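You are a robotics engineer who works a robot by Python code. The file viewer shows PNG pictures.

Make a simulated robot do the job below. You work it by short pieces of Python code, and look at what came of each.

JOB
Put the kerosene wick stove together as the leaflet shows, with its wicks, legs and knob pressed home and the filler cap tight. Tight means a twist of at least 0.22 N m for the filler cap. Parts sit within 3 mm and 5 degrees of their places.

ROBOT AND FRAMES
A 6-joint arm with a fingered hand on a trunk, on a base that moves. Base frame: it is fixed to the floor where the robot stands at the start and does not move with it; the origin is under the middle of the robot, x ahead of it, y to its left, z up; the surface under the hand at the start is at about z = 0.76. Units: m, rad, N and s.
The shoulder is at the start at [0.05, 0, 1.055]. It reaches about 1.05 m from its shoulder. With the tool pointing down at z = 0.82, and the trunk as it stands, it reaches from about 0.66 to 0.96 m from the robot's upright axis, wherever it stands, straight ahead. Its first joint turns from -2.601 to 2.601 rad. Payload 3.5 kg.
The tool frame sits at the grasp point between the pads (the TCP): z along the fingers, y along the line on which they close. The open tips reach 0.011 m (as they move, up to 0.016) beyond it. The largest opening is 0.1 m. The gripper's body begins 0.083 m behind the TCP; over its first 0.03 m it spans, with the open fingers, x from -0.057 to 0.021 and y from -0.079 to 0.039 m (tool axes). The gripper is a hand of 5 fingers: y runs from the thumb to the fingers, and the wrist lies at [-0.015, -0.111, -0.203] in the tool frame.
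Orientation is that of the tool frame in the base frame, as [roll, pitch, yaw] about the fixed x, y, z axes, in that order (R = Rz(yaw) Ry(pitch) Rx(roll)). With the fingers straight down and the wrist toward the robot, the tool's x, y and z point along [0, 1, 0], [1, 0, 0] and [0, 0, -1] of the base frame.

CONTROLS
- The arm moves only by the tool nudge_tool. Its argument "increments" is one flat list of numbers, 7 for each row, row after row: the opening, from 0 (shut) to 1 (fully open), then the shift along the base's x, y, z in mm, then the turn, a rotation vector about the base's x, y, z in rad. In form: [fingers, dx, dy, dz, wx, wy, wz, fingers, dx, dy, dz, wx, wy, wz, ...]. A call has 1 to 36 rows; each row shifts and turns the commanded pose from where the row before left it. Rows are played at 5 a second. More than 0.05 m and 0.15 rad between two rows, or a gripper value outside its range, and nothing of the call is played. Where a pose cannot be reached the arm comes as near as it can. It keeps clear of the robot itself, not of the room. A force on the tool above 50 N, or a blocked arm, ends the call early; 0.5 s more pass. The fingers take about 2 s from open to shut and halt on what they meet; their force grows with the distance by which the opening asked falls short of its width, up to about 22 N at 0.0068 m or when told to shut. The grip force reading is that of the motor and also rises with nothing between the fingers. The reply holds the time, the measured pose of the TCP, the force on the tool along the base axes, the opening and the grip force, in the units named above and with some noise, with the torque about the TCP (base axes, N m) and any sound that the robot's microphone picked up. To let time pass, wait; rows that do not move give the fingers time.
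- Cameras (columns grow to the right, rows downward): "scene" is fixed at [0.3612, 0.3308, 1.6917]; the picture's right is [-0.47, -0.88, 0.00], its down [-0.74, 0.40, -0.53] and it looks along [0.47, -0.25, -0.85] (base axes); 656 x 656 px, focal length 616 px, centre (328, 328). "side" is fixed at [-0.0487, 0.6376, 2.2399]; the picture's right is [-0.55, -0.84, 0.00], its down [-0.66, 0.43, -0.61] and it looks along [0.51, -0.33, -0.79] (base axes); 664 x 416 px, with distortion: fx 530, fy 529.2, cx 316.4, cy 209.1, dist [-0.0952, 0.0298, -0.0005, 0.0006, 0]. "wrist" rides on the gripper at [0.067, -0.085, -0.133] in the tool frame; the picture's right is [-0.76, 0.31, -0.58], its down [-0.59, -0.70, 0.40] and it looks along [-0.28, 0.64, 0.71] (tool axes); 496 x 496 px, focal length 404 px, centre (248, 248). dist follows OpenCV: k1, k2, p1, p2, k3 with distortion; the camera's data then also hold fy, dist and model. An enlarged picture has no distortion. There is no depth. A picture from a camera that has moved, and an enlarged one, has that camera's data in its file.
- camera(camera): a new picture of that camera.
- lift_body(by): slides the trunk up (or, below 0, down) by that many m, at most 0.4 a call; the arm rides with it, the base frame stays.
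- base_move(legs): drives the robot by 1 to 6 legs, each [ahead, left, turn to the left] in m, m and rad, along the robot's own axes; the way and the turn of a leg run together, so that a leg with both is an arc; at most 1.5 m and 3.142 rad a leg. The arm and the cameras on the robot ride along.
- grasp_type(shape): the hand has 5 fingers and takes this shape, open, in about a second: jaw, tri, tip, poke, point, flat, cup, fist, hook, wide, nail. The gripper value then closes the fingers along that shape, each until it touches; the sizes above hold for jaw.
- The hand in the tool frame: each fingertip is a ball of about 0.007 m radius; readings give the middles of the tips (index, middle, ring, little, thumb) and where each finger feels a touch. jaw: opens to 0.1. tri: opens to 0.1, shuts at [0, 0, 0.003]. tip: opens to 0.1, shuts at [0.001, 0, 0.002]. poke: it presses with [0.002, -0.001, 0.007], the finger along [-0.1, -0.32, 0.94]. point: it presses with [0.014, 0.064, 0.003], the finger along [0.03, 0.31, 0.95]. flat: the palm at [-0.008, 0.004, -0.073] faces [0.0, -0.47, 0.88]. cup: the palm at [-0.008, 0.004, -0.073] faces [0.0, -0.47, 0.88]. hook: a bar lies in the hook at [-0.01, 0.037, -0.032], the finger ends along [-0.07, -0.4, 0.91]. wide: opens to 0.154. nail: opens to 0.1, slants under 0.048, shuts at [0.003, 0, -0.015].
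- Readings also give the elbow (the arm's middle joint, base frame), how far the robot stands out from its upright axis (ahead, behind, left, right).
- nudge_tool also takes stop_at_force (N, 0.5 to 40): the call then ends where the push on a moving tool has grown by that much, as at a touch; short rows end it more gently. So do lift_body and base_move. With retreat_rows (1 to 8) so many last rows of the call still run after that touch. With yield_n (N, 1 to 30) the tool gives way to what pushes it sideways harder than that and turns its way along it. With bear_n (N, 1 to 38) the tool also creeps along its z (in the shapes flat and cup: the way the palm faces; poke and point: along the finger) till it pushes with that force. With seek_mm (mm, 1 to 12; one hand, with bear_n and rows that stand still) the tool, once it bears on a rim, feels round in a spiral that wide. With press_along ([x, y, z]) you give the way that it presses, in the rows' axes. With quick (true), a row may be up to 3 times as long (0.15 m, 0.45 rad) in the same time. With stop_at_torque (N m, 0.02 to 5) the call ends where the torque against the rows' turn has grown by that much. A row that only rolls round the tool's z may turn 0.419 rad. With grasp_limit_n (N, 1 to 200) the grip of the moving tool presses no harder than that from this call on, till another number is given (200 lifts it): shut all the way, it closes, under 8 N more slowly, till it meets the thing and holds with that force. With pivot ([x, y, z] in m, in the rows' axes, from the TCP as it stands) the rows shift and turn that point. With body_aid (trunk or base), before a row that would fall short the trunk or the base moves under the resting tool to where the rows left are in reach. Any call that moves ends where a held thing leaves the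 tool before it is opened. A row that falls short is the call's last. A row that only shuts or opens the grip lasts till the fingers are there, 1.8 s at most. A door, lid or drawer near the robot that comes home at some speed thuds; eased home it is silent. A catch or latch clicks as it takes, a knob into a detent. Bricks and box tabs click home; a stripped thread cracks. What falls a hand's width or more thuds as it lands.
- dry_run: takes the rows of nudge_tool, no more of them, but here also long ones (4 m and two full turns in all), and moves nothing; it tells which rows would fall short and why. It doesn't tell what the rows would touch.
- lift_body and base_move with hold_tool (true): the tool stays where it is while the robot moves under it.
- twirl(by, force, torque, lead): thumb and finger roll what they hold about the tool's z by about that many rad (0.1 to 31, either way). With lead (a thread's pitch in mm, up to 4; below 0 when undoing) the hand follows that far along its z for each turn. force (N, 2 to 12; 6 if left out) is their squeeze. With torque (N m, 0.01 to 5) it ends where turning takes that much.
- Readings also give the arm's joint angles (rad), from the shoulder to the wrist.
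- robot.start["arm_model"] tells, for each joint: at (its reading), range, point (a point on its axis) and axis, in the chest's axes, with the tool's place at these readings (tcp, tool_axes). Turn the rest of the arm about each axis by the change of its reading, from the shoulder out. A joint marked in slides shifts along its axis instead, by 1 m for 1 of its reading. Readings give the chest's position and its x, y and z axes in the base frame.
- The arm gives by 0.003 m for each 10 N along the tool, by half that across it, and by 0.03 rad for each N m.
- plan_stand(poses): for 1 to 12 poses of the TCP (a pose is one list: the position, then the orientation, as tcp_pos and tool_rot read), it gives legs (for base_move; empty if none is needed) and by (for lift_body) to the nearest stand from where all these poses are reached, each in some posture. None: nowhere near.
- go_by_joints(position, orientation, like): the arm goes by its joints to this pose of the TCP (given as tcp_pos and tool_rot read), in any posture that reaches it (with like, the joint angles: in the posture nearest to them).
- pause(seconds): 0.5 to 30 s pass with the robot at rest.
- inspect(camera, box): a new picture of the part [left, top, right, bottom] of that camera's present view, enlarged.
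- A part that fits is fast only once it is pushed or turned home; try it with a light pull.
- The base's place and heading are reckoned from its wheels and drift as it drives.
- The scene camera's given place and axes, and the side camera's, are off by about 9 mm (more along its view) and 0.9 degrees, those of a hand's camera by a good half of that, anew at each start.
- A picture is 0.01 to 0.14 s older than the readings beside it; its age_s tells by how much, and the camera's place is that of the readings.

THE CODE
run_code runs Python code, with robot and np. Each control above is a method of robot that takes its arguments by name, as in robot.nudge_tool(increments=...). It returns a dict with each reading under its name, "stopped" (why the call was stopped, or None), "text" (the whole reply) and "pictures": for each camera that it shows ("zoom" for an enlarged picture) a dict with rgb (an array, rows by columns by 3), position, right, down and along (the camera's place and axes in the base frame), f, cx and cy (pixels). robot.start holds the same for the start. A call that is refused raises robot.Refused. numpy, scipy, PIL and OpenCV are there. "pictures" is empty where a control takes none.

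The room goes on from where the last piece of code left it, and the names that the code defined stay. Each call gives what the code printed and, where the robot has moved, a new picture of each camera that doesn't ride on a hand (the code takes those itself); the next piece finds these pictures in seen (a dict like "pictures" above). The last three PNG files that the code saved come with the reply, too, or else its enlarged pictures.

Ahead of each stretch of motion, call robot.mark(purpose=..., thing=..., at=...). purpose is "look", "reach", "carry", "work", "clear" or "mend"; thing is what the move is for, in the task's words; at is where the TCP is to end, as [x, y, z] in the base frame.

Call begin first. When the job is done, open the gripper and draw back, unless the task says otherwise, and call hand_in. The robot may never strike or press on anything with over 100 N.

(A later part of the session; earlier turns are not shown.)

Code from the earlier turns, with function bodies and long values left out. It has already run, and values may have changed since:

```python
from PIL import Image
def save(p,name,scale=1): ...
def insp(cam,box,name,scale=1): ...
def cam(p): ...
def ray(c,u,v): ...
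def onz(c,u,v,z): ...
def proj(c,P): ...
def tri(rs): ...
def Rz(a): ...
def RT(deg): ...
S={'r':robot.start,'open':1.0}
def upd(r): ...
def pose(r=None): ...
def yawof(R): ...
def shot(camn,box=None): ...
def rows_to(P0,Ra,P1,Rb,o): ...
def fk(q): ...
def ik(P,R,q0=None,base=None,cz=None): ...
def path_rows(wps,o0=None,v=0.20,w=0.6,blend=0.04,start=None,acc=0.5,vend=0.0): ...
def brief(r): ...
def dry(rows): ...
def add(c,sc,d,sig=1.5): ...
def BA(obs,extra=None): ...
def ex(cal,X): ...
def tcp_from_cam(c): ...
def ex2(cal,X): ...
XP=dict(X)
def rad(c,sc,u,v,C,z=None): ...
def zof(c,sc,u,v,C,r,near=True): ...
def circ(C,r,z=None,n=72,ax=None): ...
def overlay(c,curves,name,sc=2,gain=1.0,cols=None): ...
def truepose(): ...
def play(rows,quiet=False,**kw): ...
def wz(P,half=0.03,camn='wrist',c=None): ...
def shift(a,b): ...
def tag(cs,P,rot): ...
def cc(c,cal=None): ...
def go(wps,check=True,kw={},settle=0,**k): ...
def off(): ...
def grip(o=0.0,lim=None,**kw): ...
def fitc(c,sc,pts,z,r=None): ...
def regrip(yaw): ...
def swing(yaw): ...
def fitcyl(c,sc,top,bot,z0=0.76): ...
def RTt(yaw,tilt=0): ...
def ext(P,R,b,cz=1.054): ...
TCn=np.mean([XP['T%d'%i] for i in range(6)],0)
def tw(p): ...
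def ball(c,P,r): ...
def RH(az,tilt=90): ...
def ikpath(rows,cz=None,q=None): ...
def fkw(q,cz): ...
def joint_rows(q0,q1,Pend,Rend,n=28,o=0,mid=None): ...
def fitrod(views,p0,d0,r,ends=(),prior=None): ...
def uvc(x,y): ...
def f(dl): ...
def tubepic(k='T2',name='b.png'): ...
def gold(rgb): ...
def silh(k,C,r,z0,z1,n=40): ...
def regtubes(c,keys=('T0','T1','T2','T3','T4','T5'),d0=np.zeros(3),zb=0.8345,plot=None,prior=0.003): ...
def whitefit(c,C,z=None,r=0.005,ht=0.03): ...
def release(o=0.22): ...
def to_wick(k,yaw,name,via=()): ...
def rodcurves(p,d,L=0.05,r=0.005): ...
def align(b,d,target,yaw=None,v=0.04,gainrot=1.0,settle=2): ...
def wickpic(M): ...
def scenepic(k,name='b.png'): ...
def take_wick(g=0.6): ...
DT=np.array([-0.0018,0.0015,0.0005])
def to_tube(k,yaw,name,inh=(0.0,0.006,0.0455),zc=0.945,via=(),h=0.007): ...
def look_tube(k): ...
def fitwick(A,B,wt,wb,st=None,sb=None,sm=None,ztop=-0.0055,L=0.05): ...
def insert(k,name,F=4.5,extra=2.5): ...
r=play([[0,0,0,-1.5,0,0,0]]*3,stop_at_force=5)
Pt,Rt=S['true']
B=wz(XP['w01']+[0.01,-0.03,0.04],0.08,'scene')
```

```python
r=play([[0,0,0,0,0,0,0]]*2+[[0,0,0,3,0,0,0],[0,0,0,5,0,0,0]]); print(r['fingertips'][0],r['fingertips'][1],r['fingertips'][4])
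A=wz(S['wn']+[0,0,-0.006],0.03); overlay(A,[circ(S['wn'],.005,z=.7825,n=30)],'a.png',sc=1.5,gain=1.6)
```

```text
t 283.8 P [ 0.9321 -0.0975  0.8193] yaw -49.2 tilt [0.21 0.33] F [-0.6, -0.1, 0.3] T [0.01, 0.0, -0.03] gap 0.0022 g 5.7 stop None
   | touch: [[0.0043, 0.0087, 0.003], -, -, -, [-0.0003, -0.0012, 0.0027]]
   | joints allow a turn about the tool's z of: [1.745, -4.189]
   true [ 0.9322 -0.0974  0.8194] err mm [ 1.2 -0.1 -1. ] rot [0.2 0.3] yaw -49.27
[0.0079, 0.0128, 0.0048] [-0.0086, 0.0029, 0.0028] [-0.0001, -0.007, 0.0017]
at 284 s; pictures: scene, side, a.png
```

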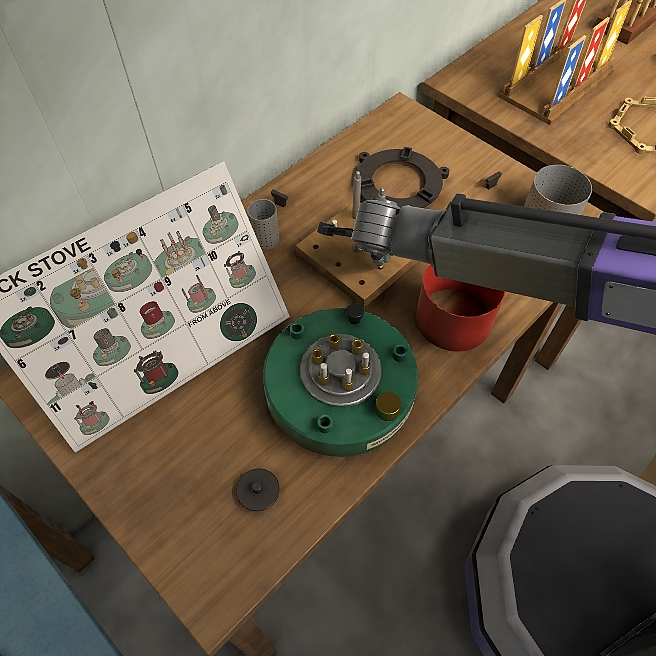

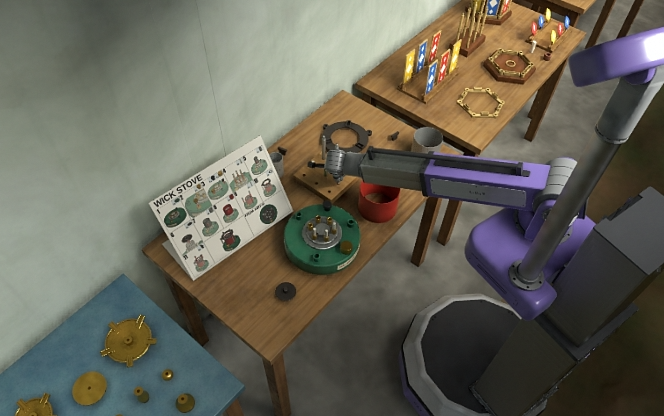

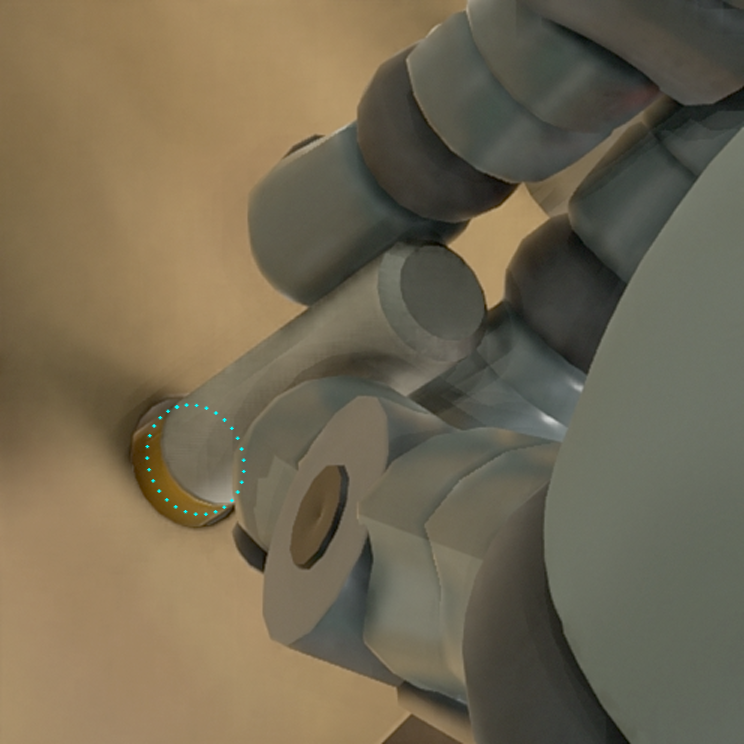

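```python
A,B=to_tube('T5',-43,'fourth wick',inh=(0.0,0.006,0.044),h=0.007)
```

```text
t 287.4 P [0.789  0.1138 0.9089] yaw -43.0 tilt [0.06 0.15] F [0.3, -0.3, -1.4] T [-0.03, 0.01, 0.0] gap 0.001 g 5.4 stop None
   | mean force: [-0.07, 0.18, -0.22]
   | touch: [[0.0048, 0.0084, 0.0032], -, -, -, [-0.0017, 0.0, 0.0029]]
   | joints allow a turn about the tool's z of: [1.047, -4.014]
   true [0.79   0.1142 0.9094] err mm [ 1.2 -0.3  0.1] rot [0.12 0.24] yaw -43.02
[0.009, 0.012, 0.0035] [-0.0086, 0.0029, 0.0028] [0.0005, -0.0061, 0.0031]
reg [-0.0017  0.002   0.0006] [0.     0.0001 0.0002] 156 0.877768523153753
at 287 s; pictures: scene, side, a.png, b.png
```

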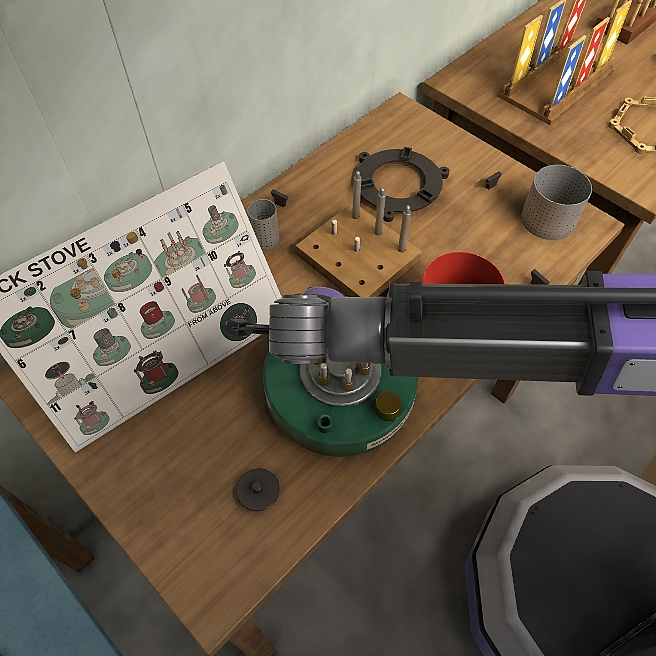

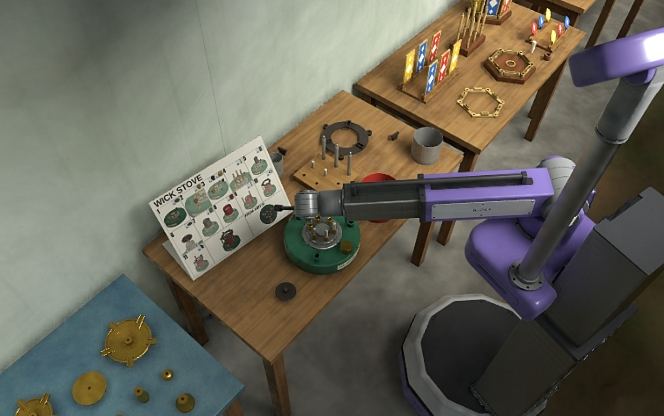

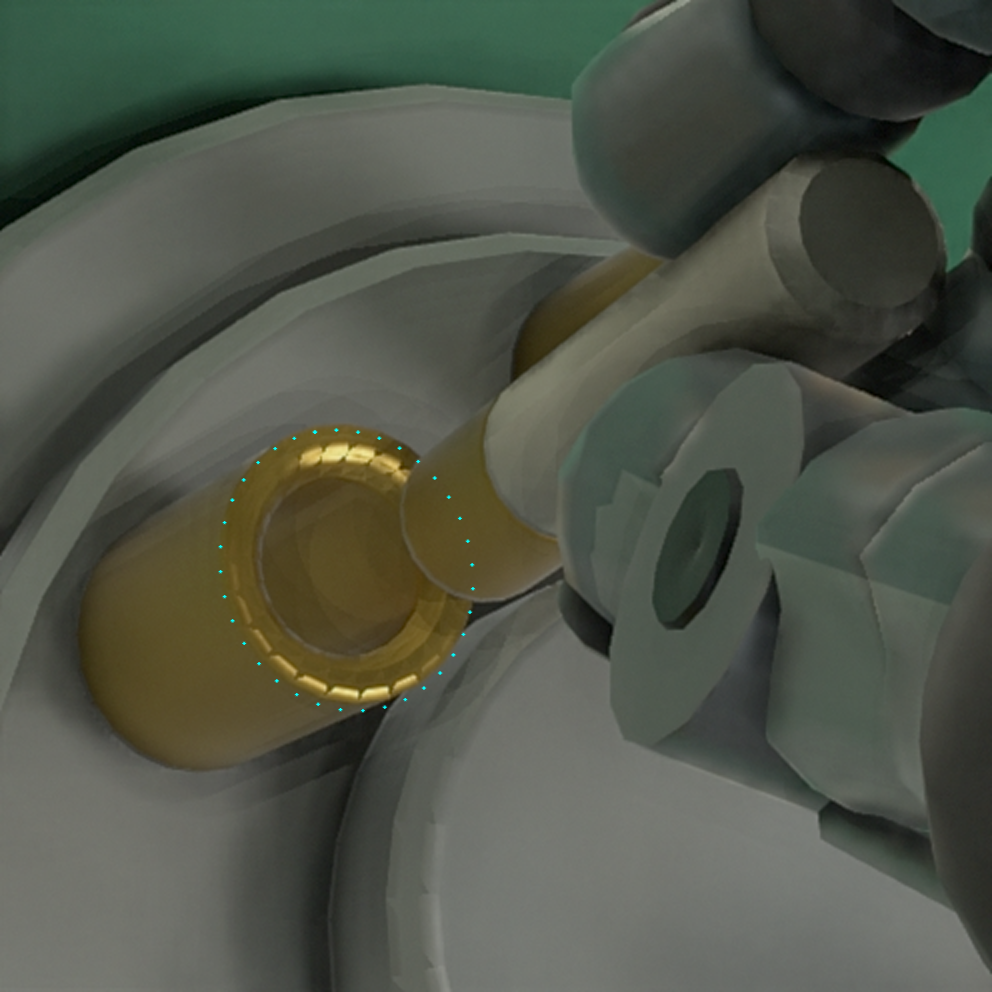

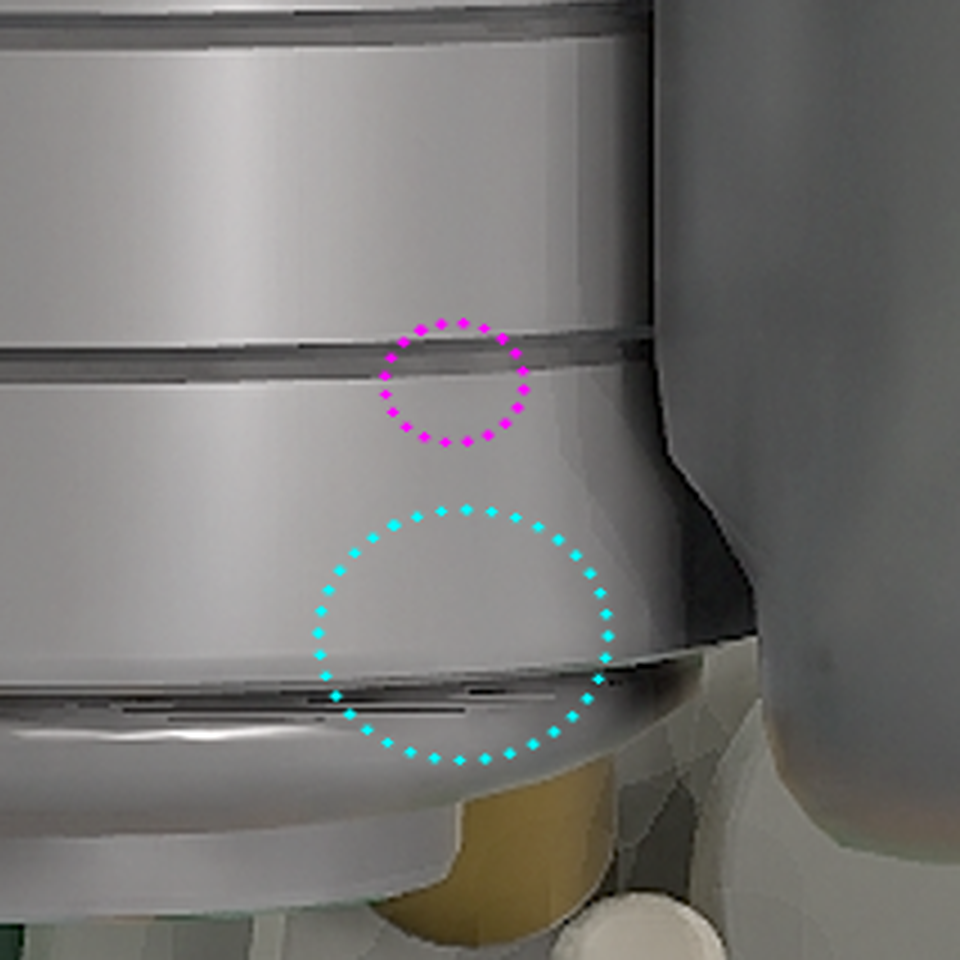

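```python
S['M']=onz(cc(A),348/2,565/2,S['M'][2])
fitwick(A,B,(870,231),(478,519),ztop=-0.0062)
```

```text
top in tool [ 0.0025  0.0067 -0.0062] bot in tool [-0.0035  0.0084  0.0434] L 0.05 lean [-3.5 -6.3] res 5.2731190535666083e-14
end-mouth mm [ 0.0224 -4.9323  7.5761] top-mouth [ 3.0758  0.5524 57.1805]
at 287 s; pictures: a.png
```

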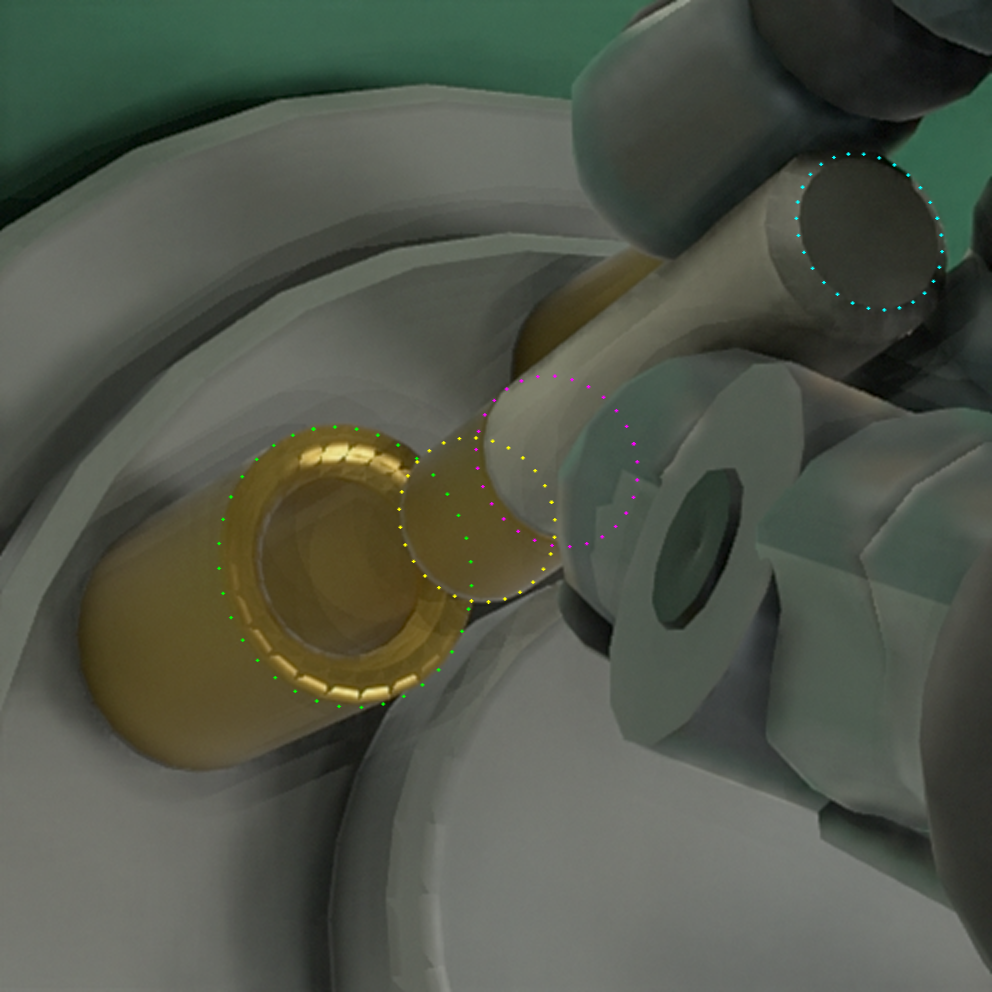

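```python
play([[0,0.1,2.7,-2.5,0,0,0],[0,0.1,2.4,-2.8,0,0,0],[0,0,0,0,0,0,0]])
A,B=look_tube('T5'); Image.open('a.png').save('b.png')
import os; os.remove('b.png')
```

```text
t 288.2 P [0.7911 0.1189 0.9046] yaw -43.0 tilt [0.06 0.15] F [0.5, -0.2, 0.4] T [0.02, -0.02, 0.03] gap 0.001 g 6.0 stop None
   | touch: [[0.0049, 0.0089, 0.003], -, -, -, [-0.0014, 0.0003, 0.003]]
   | joints allow a turn about the tool's z of: [1.047, -4.014]
   true [0.7917 0.1176 0.904 ] err mm [ 2.7 -1.9 -0. ] rot [0.11 0.24] yaw -43.04
reg [-0.      0.0012  0.0002] [0.     0.0001 0.0002] 165 1.0040192879606784
at 288 s; pictures: scene, side, a.png
```

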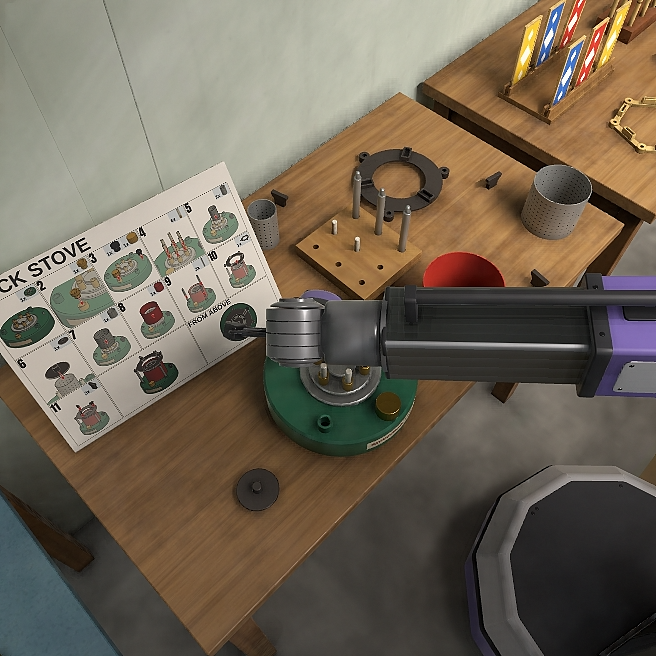

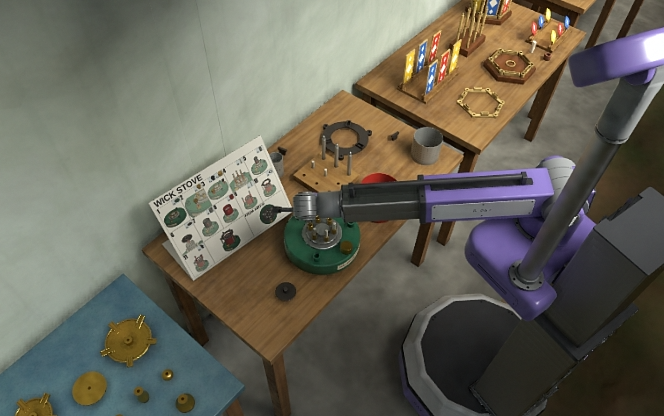

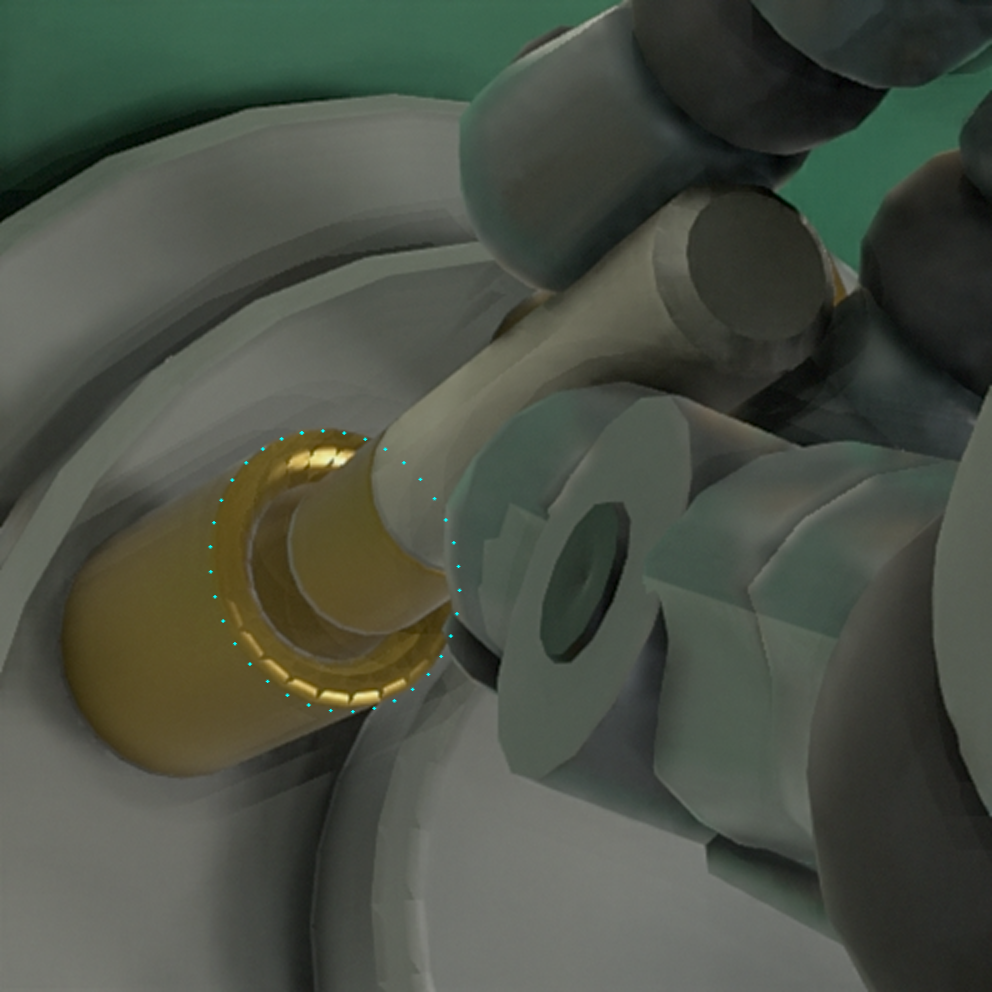

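```python
S['M']=onz(cc(A),337/2,568/2,S['M'][2])
fitwick(A,B,(758,265),(365,552),ztop=-0.0062)
def insert(k,name,F=5,extra=5.5):
    eb,et=S['eb'],S['et']; h=eb[2]; l=(eb-et)[:2]*0.8
    robot.mark(purpose='work',thing=name+', press it home',at=[float(x) for x in S['cmd'][0]+np.r_[-eb[:2]+l,-h-21-2]/1000])
    rows=[[0,-eb[0],-eb[1],-(h-2)/2,0,0,0],[0,0,0,-(h-2)/2,0,0,0]] if h>4 else [[0,-eb[0],-eb[1],-(h-2),0,0,0]]
    rows+=[[0,0,0,-3,0,0,0],[0,l[0]*.1,l[1]*.1,-3,0,0,0]]
    rows+=[[0,l[0]*.3,l[1]*.3,-3.5,0,0,0]]*3+[[0,0,0,-(21+extra-14.5)/6,0,0,0]]*6
    r=play(rows,stop_at_force=F); print(r['fingertips'][0],r['fingertips'][1],r['fingertips'][4])
    A=wz(S['M']+[0,0,0.012],0.028); overlay(A,[circ(S['M'],.0085,n=36)],'a.png',sc=1.5,gain=1.4); return r
if np.linalg.norm(S['eb'][:2])<2: r=insert('T5','fourth wick')
```

```text
top in tool [ 0.0025  0.0067 -0.0062] bot in tool [-0.0035  0.0084  0.0434] L 0.05000000000000003 lean [-3.4 -6.2] res 1.0926549984812425e-13
end-mouth mm [ 0.2481 -0.6238  2.4935] top-mouth [ 3.2349  4.8241 52.106 ]
t 291.1 P [0.7877 0.1151 0.8763] yaw -43.0 tilt [0.14 0.07] F [0.9, -1.5, 3.2] T [-0.02, -0.01, 0.03] gap 0.0 g 7.4 stop None
   | touch: [[0.0056, 0.0097, 0.0025], [-0.0017, 0.0078, -0.0082], -, -, [-0.0004, 0.0002, 0.0029]]
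   | joints allow a turn about the tool's z of: [1.222, -4.189]
   | heard: snap
   true [0.7883 0.1142 0.8767] err mm [ 1.9 -1.6  1.7] rot [0.09 0.12] yaw -43.05
[0.0091, 0.0138, 0.0028] [-0.0086, 0.0029, 0.0028] [-0.0008, -0.0051, 0.0031]
at 291 s; pictures: scene, side, a.png
```

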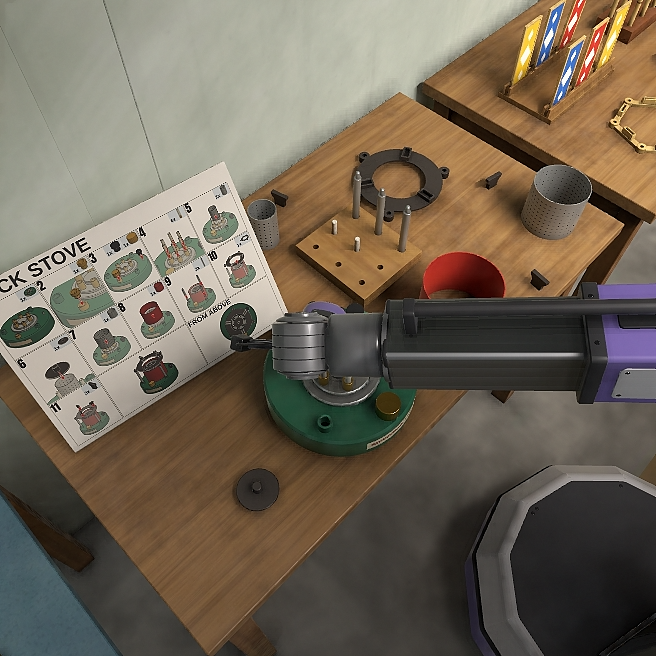

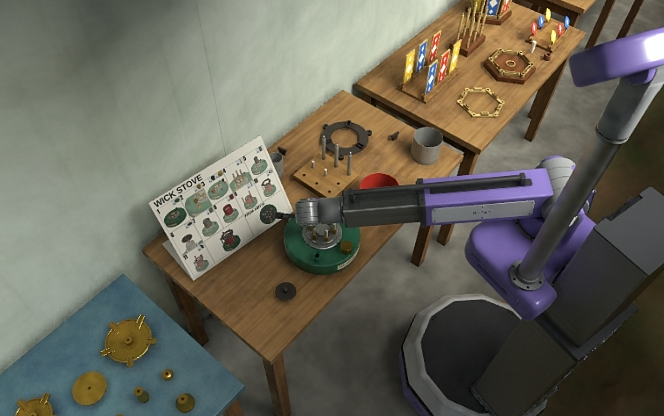

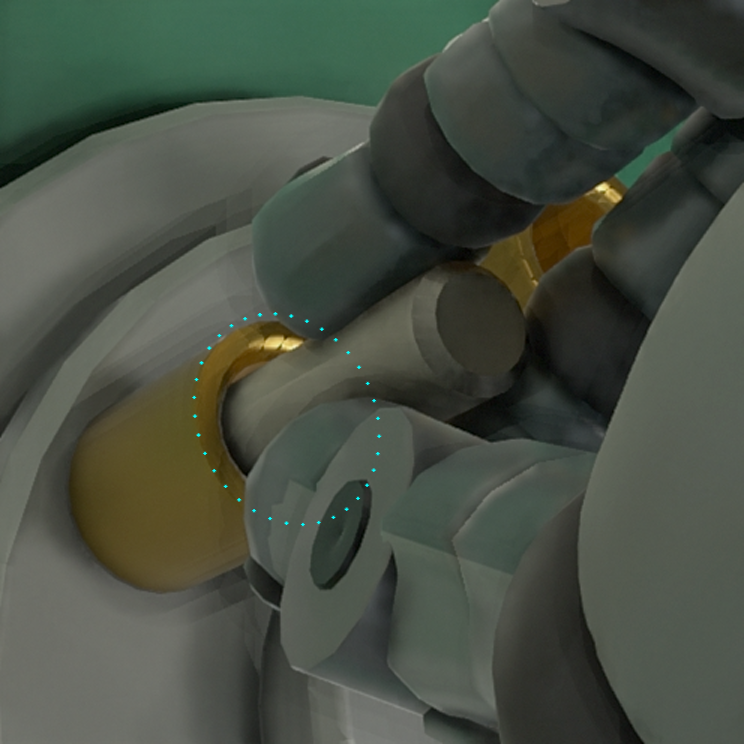

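```python
CAGE=np.array([0.0014,0.0046,0.003]); DW=np.array([0.0,0.0,0.0005])
def release(o=0.22):
    return play([[o,0,0,0,0,0,0]],quiet=True)
robot.mark(purpose='clear',thing='fourth wick',at=[0.788,0.114,0.925])
release(0.2)
to_wick('w11',-49,'fifth wick')
Pt,Rt=S['true'];print('wick in tool',Rt.T@(S['wn']-Pt))
```

```text
t 296.1 P [ 0.9901 -0.0826  0.8349] yaw -48.9 tilt [0.33 0.37] F [0.4, 0.2, -0.6] T [0.01, 0.01, 0.0] gap 0.0254 g 0.0 stop None
   | mean force: [0.23, -0.06, -0.25]
   | joints allow a turn about the tool's z of: [1.047, -3.316]
   true [ 0.9911 -0.0847  0.8341] err mm [ 1.3 -1.4 -2.5] rot [0.22 0.35] yaw -48.92
wick [ 0.9934 -0.0855  0.817 ] [-0.4414  0.3571  0.    ] 35 0.326518823603047
wick in tool [0.0012 0.0023 0.017 ]
at 296 s; pictures: scene, side, a.png
```

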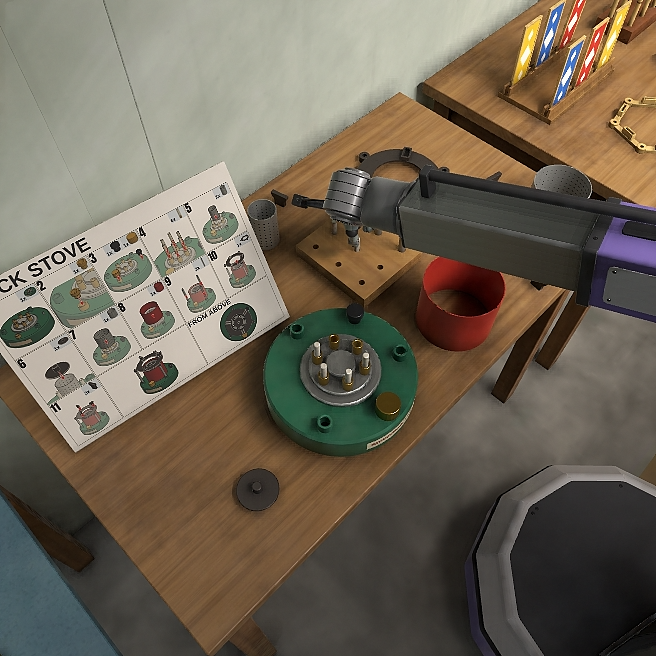

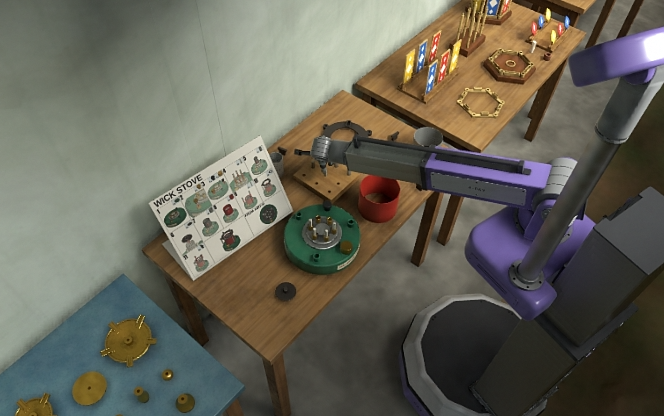

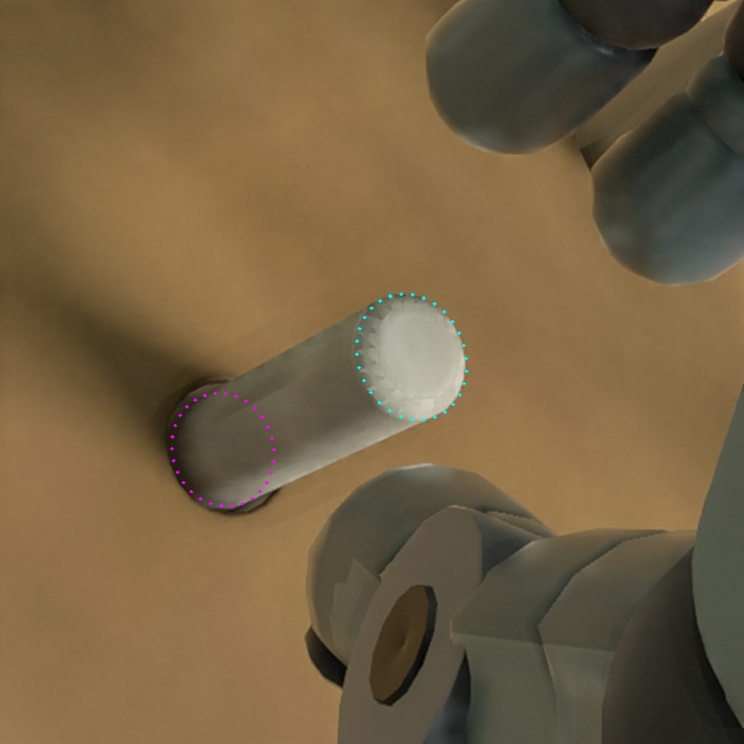

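```python
def take_wick(g=0.7):
    wn,R=S['wn'],S['R']; T=wn+[0,0,-0.0075]-R@CAGE; dl=T-S['true'][0]; dl[:2]*=g; dl[2]=0.6*dl[2]+0.4*(T[2]-S['cmd'][0][2])
    go([(S['cmd'][0]+dl,R,0.24)],v=0.06)
    r=play([[0,0,0,0,0,0,0]]*4,grasp_limit_n=8); print(r['fingertips'][0],r['fingertips'][1],r['fingertips'][4])
    Pt,Rt=S['true']; print('wick in tool',Rt.T@(wn-Pt))
    A=wz(wn+[0,0,-0.014],0.03); overlay(A,[circ(wn,.004,n=30),circ(wn,.005,z=.7825,n=30)],'a.png',sc=1.5,gain=1.4)
take_wick(0.7)
```

```text
t 297.2 P [ 0.9896 -0.0813  0.8133] yaw -48.9 tilt [0.33 0.37] F [-0.2, 0.4, -0.1] T [-0.01, -0.01, -0.02] gap 0.0251 g 0.2 stop None
   | joints allow a turn about the tool's z of: [1.047, -3.142]
   true [ 0.9891 -0.0825  0.8139] err mm [ 0.6 -0.5 -0.1] rot [0.23 0.36] yaw -48.95
t 299.4 P [ 0.9897 -0.0818  0.8135] yaw -48.9 tilt [0.33 0.37] F [-0.1, -0.2, 0.8] T [0.0, 0.01, -0.02] gap 0.0041 g 4.2 stop None
   | mean force: [-0.06, -0.01, 0.18]
   | touch: [[0.0051, 0.0099, 0.003], -, -, -, [-0.0016, 0.0003, 0.0034]]
   | joints allow a turn about the tool's z of: [1.047, -3.142]
   true [ 0.9892 -0.083   0.8142] err mm [ 0.6 -0.9  0.2] rot [0.24 0.35] yaw -48.95
[0.0087, 0.014, 0.0046] [-0.009, 0.0017, 0.0029] [-0.0006, -0.0063, 0.0021]
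wick in tool [ 0.0016  0.0046 -0.0028]
at 299 s; pictures: scene, side, a.png
```

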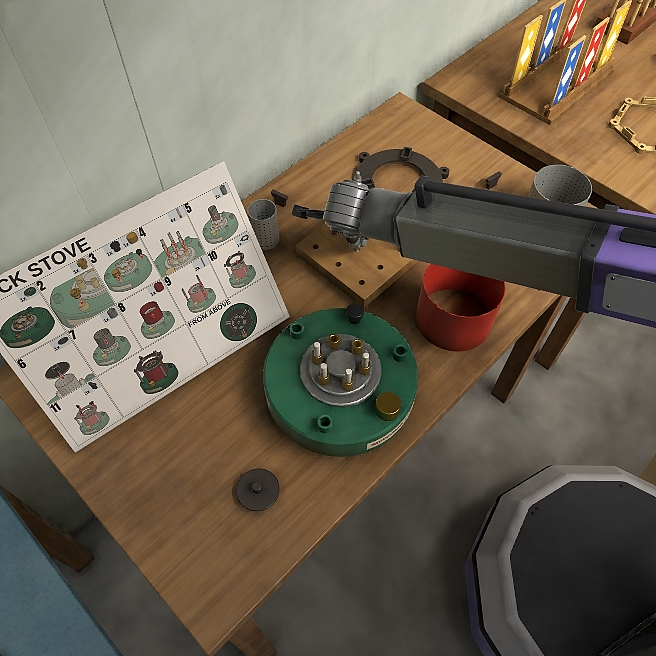

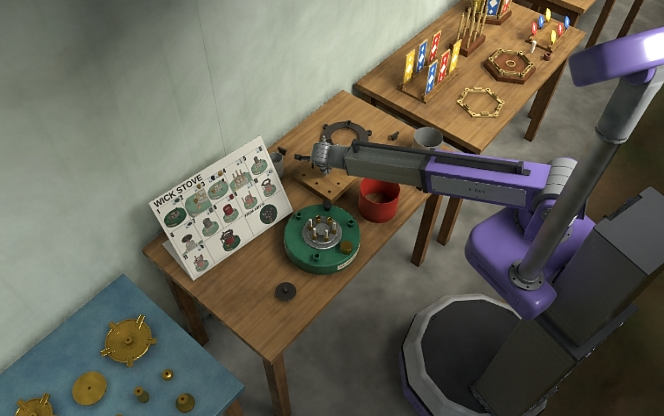

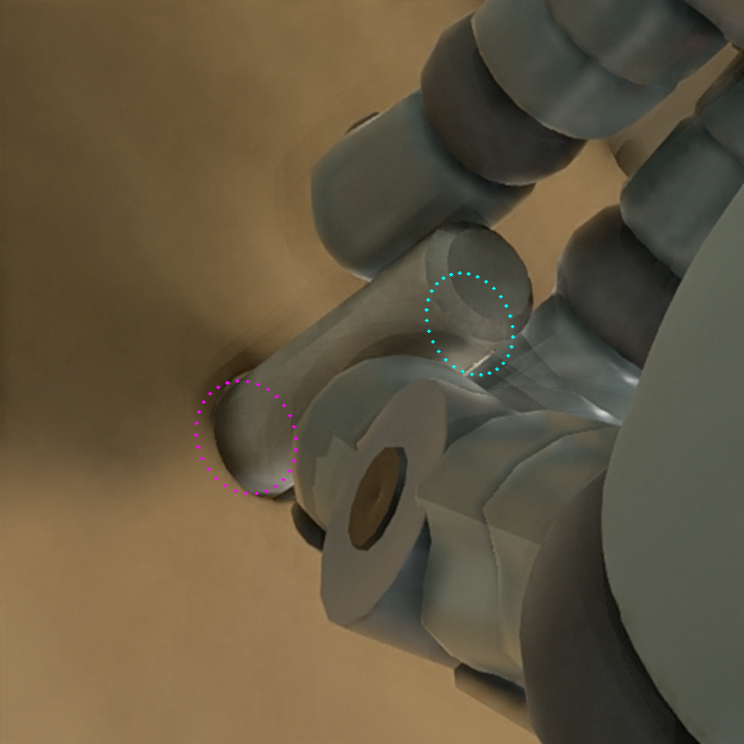

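```python
def look_tube(k,sc=False):
    Rg=wz(TCn+[0,0,-0.008],0.062); d,sd,n,e=regtubes(Rg,zb=0.837,d0=DT); print('reg',d,sd,n,e); S['d']=d; M=XP[k]+d; S['M']=M
    A=wz(M+[0,0,0.018],0.028); overlay(A,[circ(M,.0085,n=36)],'a.png',sc=2,gain=1.4)
    B=scenepic(k) if sc else None; return A,B
A,B=to_tube('T1',-49,'fifth wick',inh=(-0.002,0.007,0.045),h=0.006)
```

```text
t 303.0 P [0.7746 0.051  0.9092] yaw -48.9 tilt [0.07 0.14] F [0.2, 0.5, 0.0] T [0.0, 0.03, 0.0] gap 0.0 g 5.9 stop None
   | mean force: [0.57, -0.03, -0.49]
   | touch: [[0.006, 0.0093, 0.0028], -, -, -, [-0.002, -0.0018, 0.0035]]
   | joints allow a turn about the tool's z of: [0.873, -4.189]
   true [0.7739 0.051  0.9095] err mm [-0.9 -1.   0.1] rot [0.23 0.25] yaw -49.02
[0.01, 0.0117, 0.0044] [-0.0096, -0.0004, 0.0038] [-0.0005, -0.0054, 0.003]
reg [-0.0018  0.0013 -0.0001] [0.     0.0001 0.0003] 199 1.0336465980190828
at 303 s; pictures: scene, side, a.png
```

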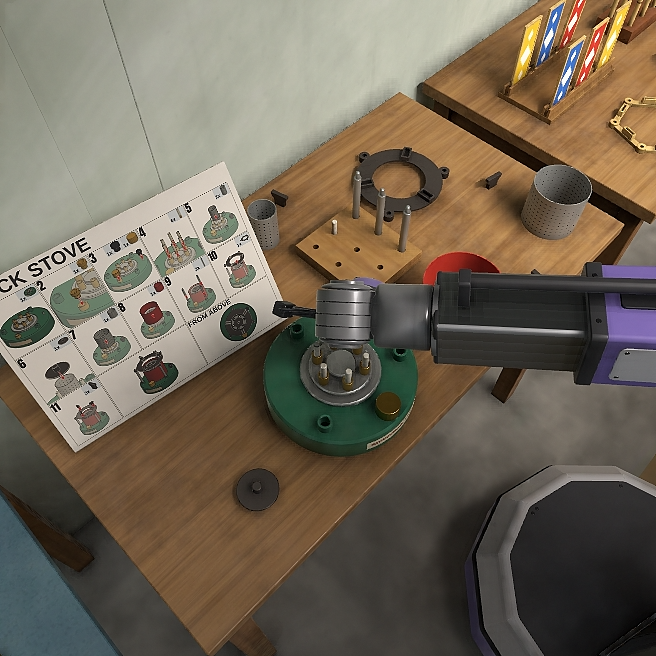

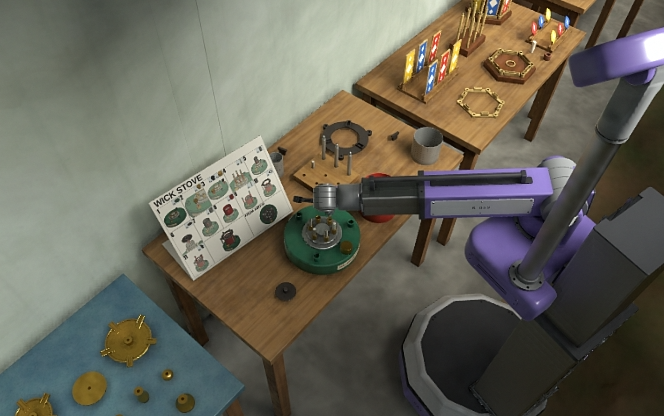

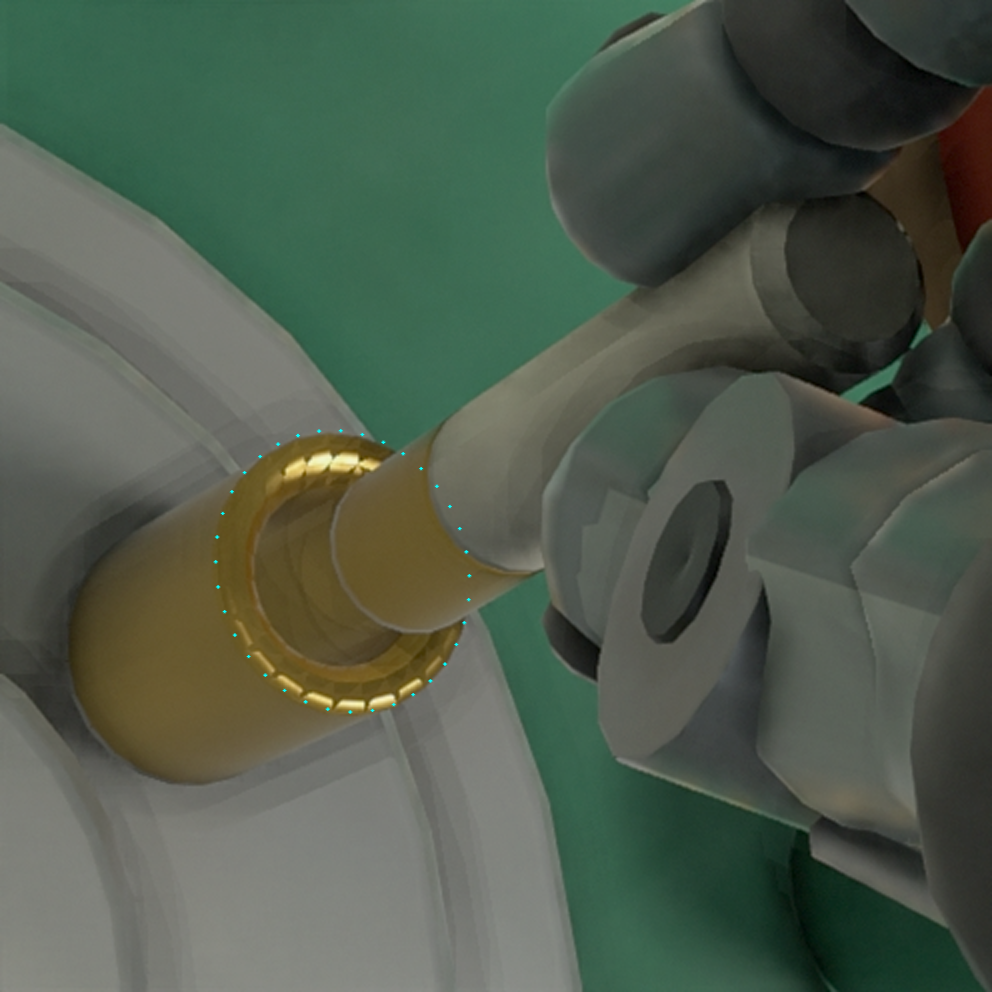

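```python
S['M']=onz(cc(A),342/2,574/2,S['M'][2])
fitwick(A,B,(852,267),(409,550),ztop=-0.0045)
if np.linalg.norm(S['eb'][:2])<2: r=insert('T1','fifth wick')
```

```text
top in tool [ 0.0016  0.0071 -0.0045] bot in tool [-0.0016  0.0075  0.0454] L 0.0500000000000018 lean [-2.8 -2.6] res 1.0871341801441728e-12
end-mouth mm [-0.3927 -1.0873  6.2334] top-mouth [ 2.0139  1.1483 56.1254]
t 306.4 P [0.7749 0.0501 0.8778] yaw -49.0 tilt [0.24 0.13] F [-1.5, -2.9, 1.6] T [0.02, -0.02, 0.0] gap 0.0 g 8.0 stop stopped in row 13: the force on the tool changed by as much as was asked; the commanded pose now lies on the row's line, as far along as the tool got
   | touch: [[0.006, 0.0083, 0.0031], [-0.0031, 0.0081, -0.0065], -, -, [-0.0017, -0.0004, 0.0027]]
   | joints allow a turn about the tool's z of: [1.222, -4.363]
   | heard: snap
   | stopped in row 13: the force on the tool changed by as much as was asked; the commanded pose now lies on the row's line, as far along as the tool got
   true [0.7743 0.0504 0.8799] err mm [0. 0. 0.] rot [0.22 0.19] yaw -49.05
[0.01, 0.0117, 0.0044] [-0.0091, 0.0002, 0.0039] [-0.0005, -0.0054, 0.003]
at 306 s; pictures: scene, side, a.png
```

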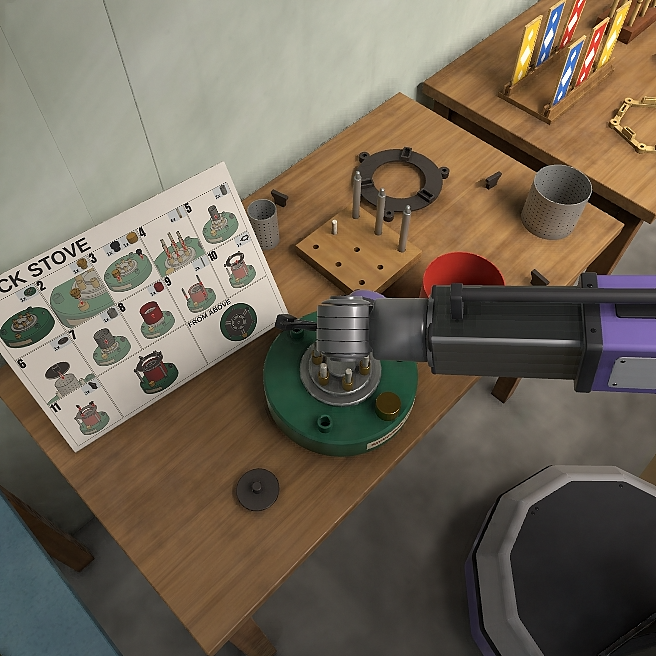

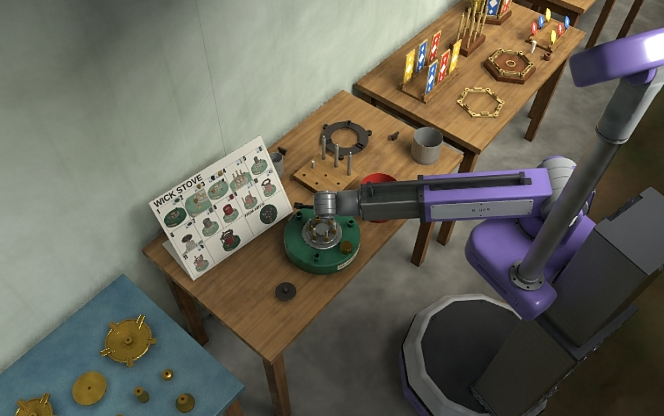

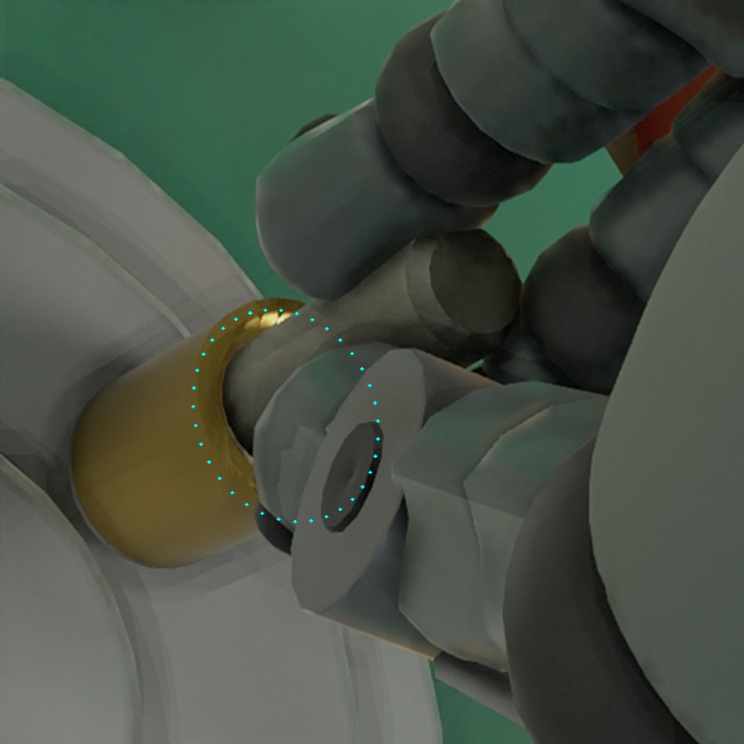

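```python
robot.mark(purpose='clear',thing='fifth wick',at=[0.774,0.05,0.925])
release(0.2)
to_wick('w21',-47,'sixth wick')
Pt,Rt=S['true'];print('wick in tool',Rt.T@(S['wn']-Pt))
```

```text
t 311.6 P [ 1.0499 -0.067   0.8345] yaw -46.8 tilt [-0.27  0.07] F [-1.0, -1.2, -0.1] T [0.02, 0.0, 0.0] gap 0.0259 g 0.1 stop None
   | mean force: [-0.03, 0.37, -0.38]
   | joints allow a turn about the tool's z of: [0.524, -2.618]
   true [ 1.0488 -0.0679  0.8342] err mm [ 1.4 -1.  -2.3] rot [-0.21  0.16] yaw -46.82
wick [ 1.0518 -0.0693  0.817 ] [ 0.2881 -0.0103  0.    ] 36 0.6777646355975717
wick in tool [0.0013 0.0031 0.0172]
at 312 s; pictures: scene, side, a.png
```

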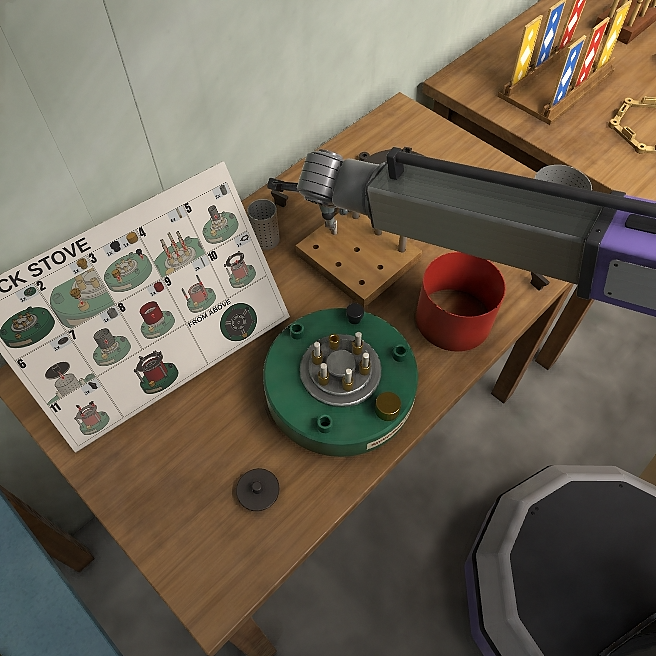

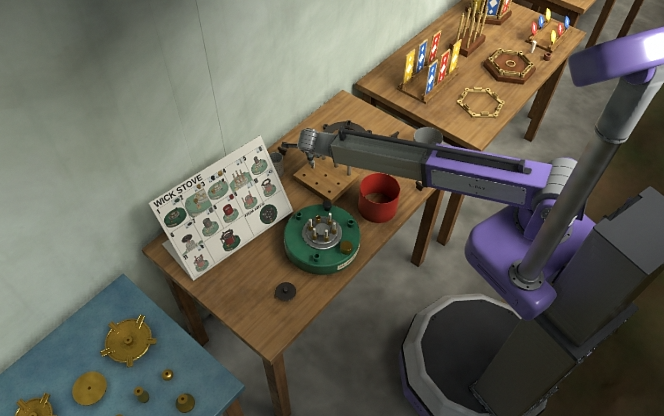

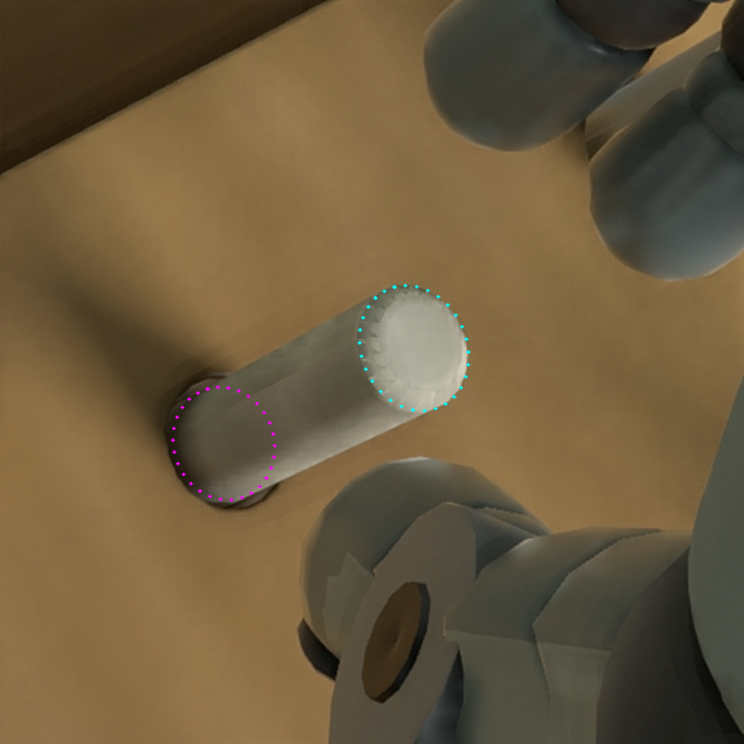

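```python
take_wick(0.8)
```

```text
t 312.5 P [ 1.0463 -0.066   0.8116] yaw -46.8 tilt [-0.27  0.07] F [0.5, -0.5, 0.1] T [-0.02, 0.02, 0.04] gap 0.0248 g 0.1 stop None
   | joints allow a turn about the tool's z of: [0.524, -2.618]
   true [ 1.0471 -0.0667  0.8091] err mm [ 0.7 -0.5 -4.8] rot [-0.11  0.11] yaw -46.86
t 314.7 P [ 1.0462 -0.0661  0.8117] yaw -46.8 tilt [-0.27  0.07] F [-0.4, 0.0, -0.2] T [0.01, 0.0, -0.02] gap 0.0008 g 4.2 stop None
   | mean force: [-0.07, 0.09, 0.05]
   | touch: [[0.0048, 0.0075, 0.0027], -, -, -, [-0.0001, -0.0028, 0.0016]]
   | joints allow a turn about the tool's z of: [0.524, -2.618]
   true [ 1.0471 -0.0668  0.8092] err mm [ 0.6 -0.6 -4.7] rot [-0.12  0.12] yaw -46.89
[0.0088, 0.0107, 0.0032] [-0.0083, 0.0003, 0.0029] [-0.0005, -0.0074, 0.0021]
wick in tool [ 0.0017  0.0051 -0.0078]
at 315 s; pictures: scene, side, a.png
```

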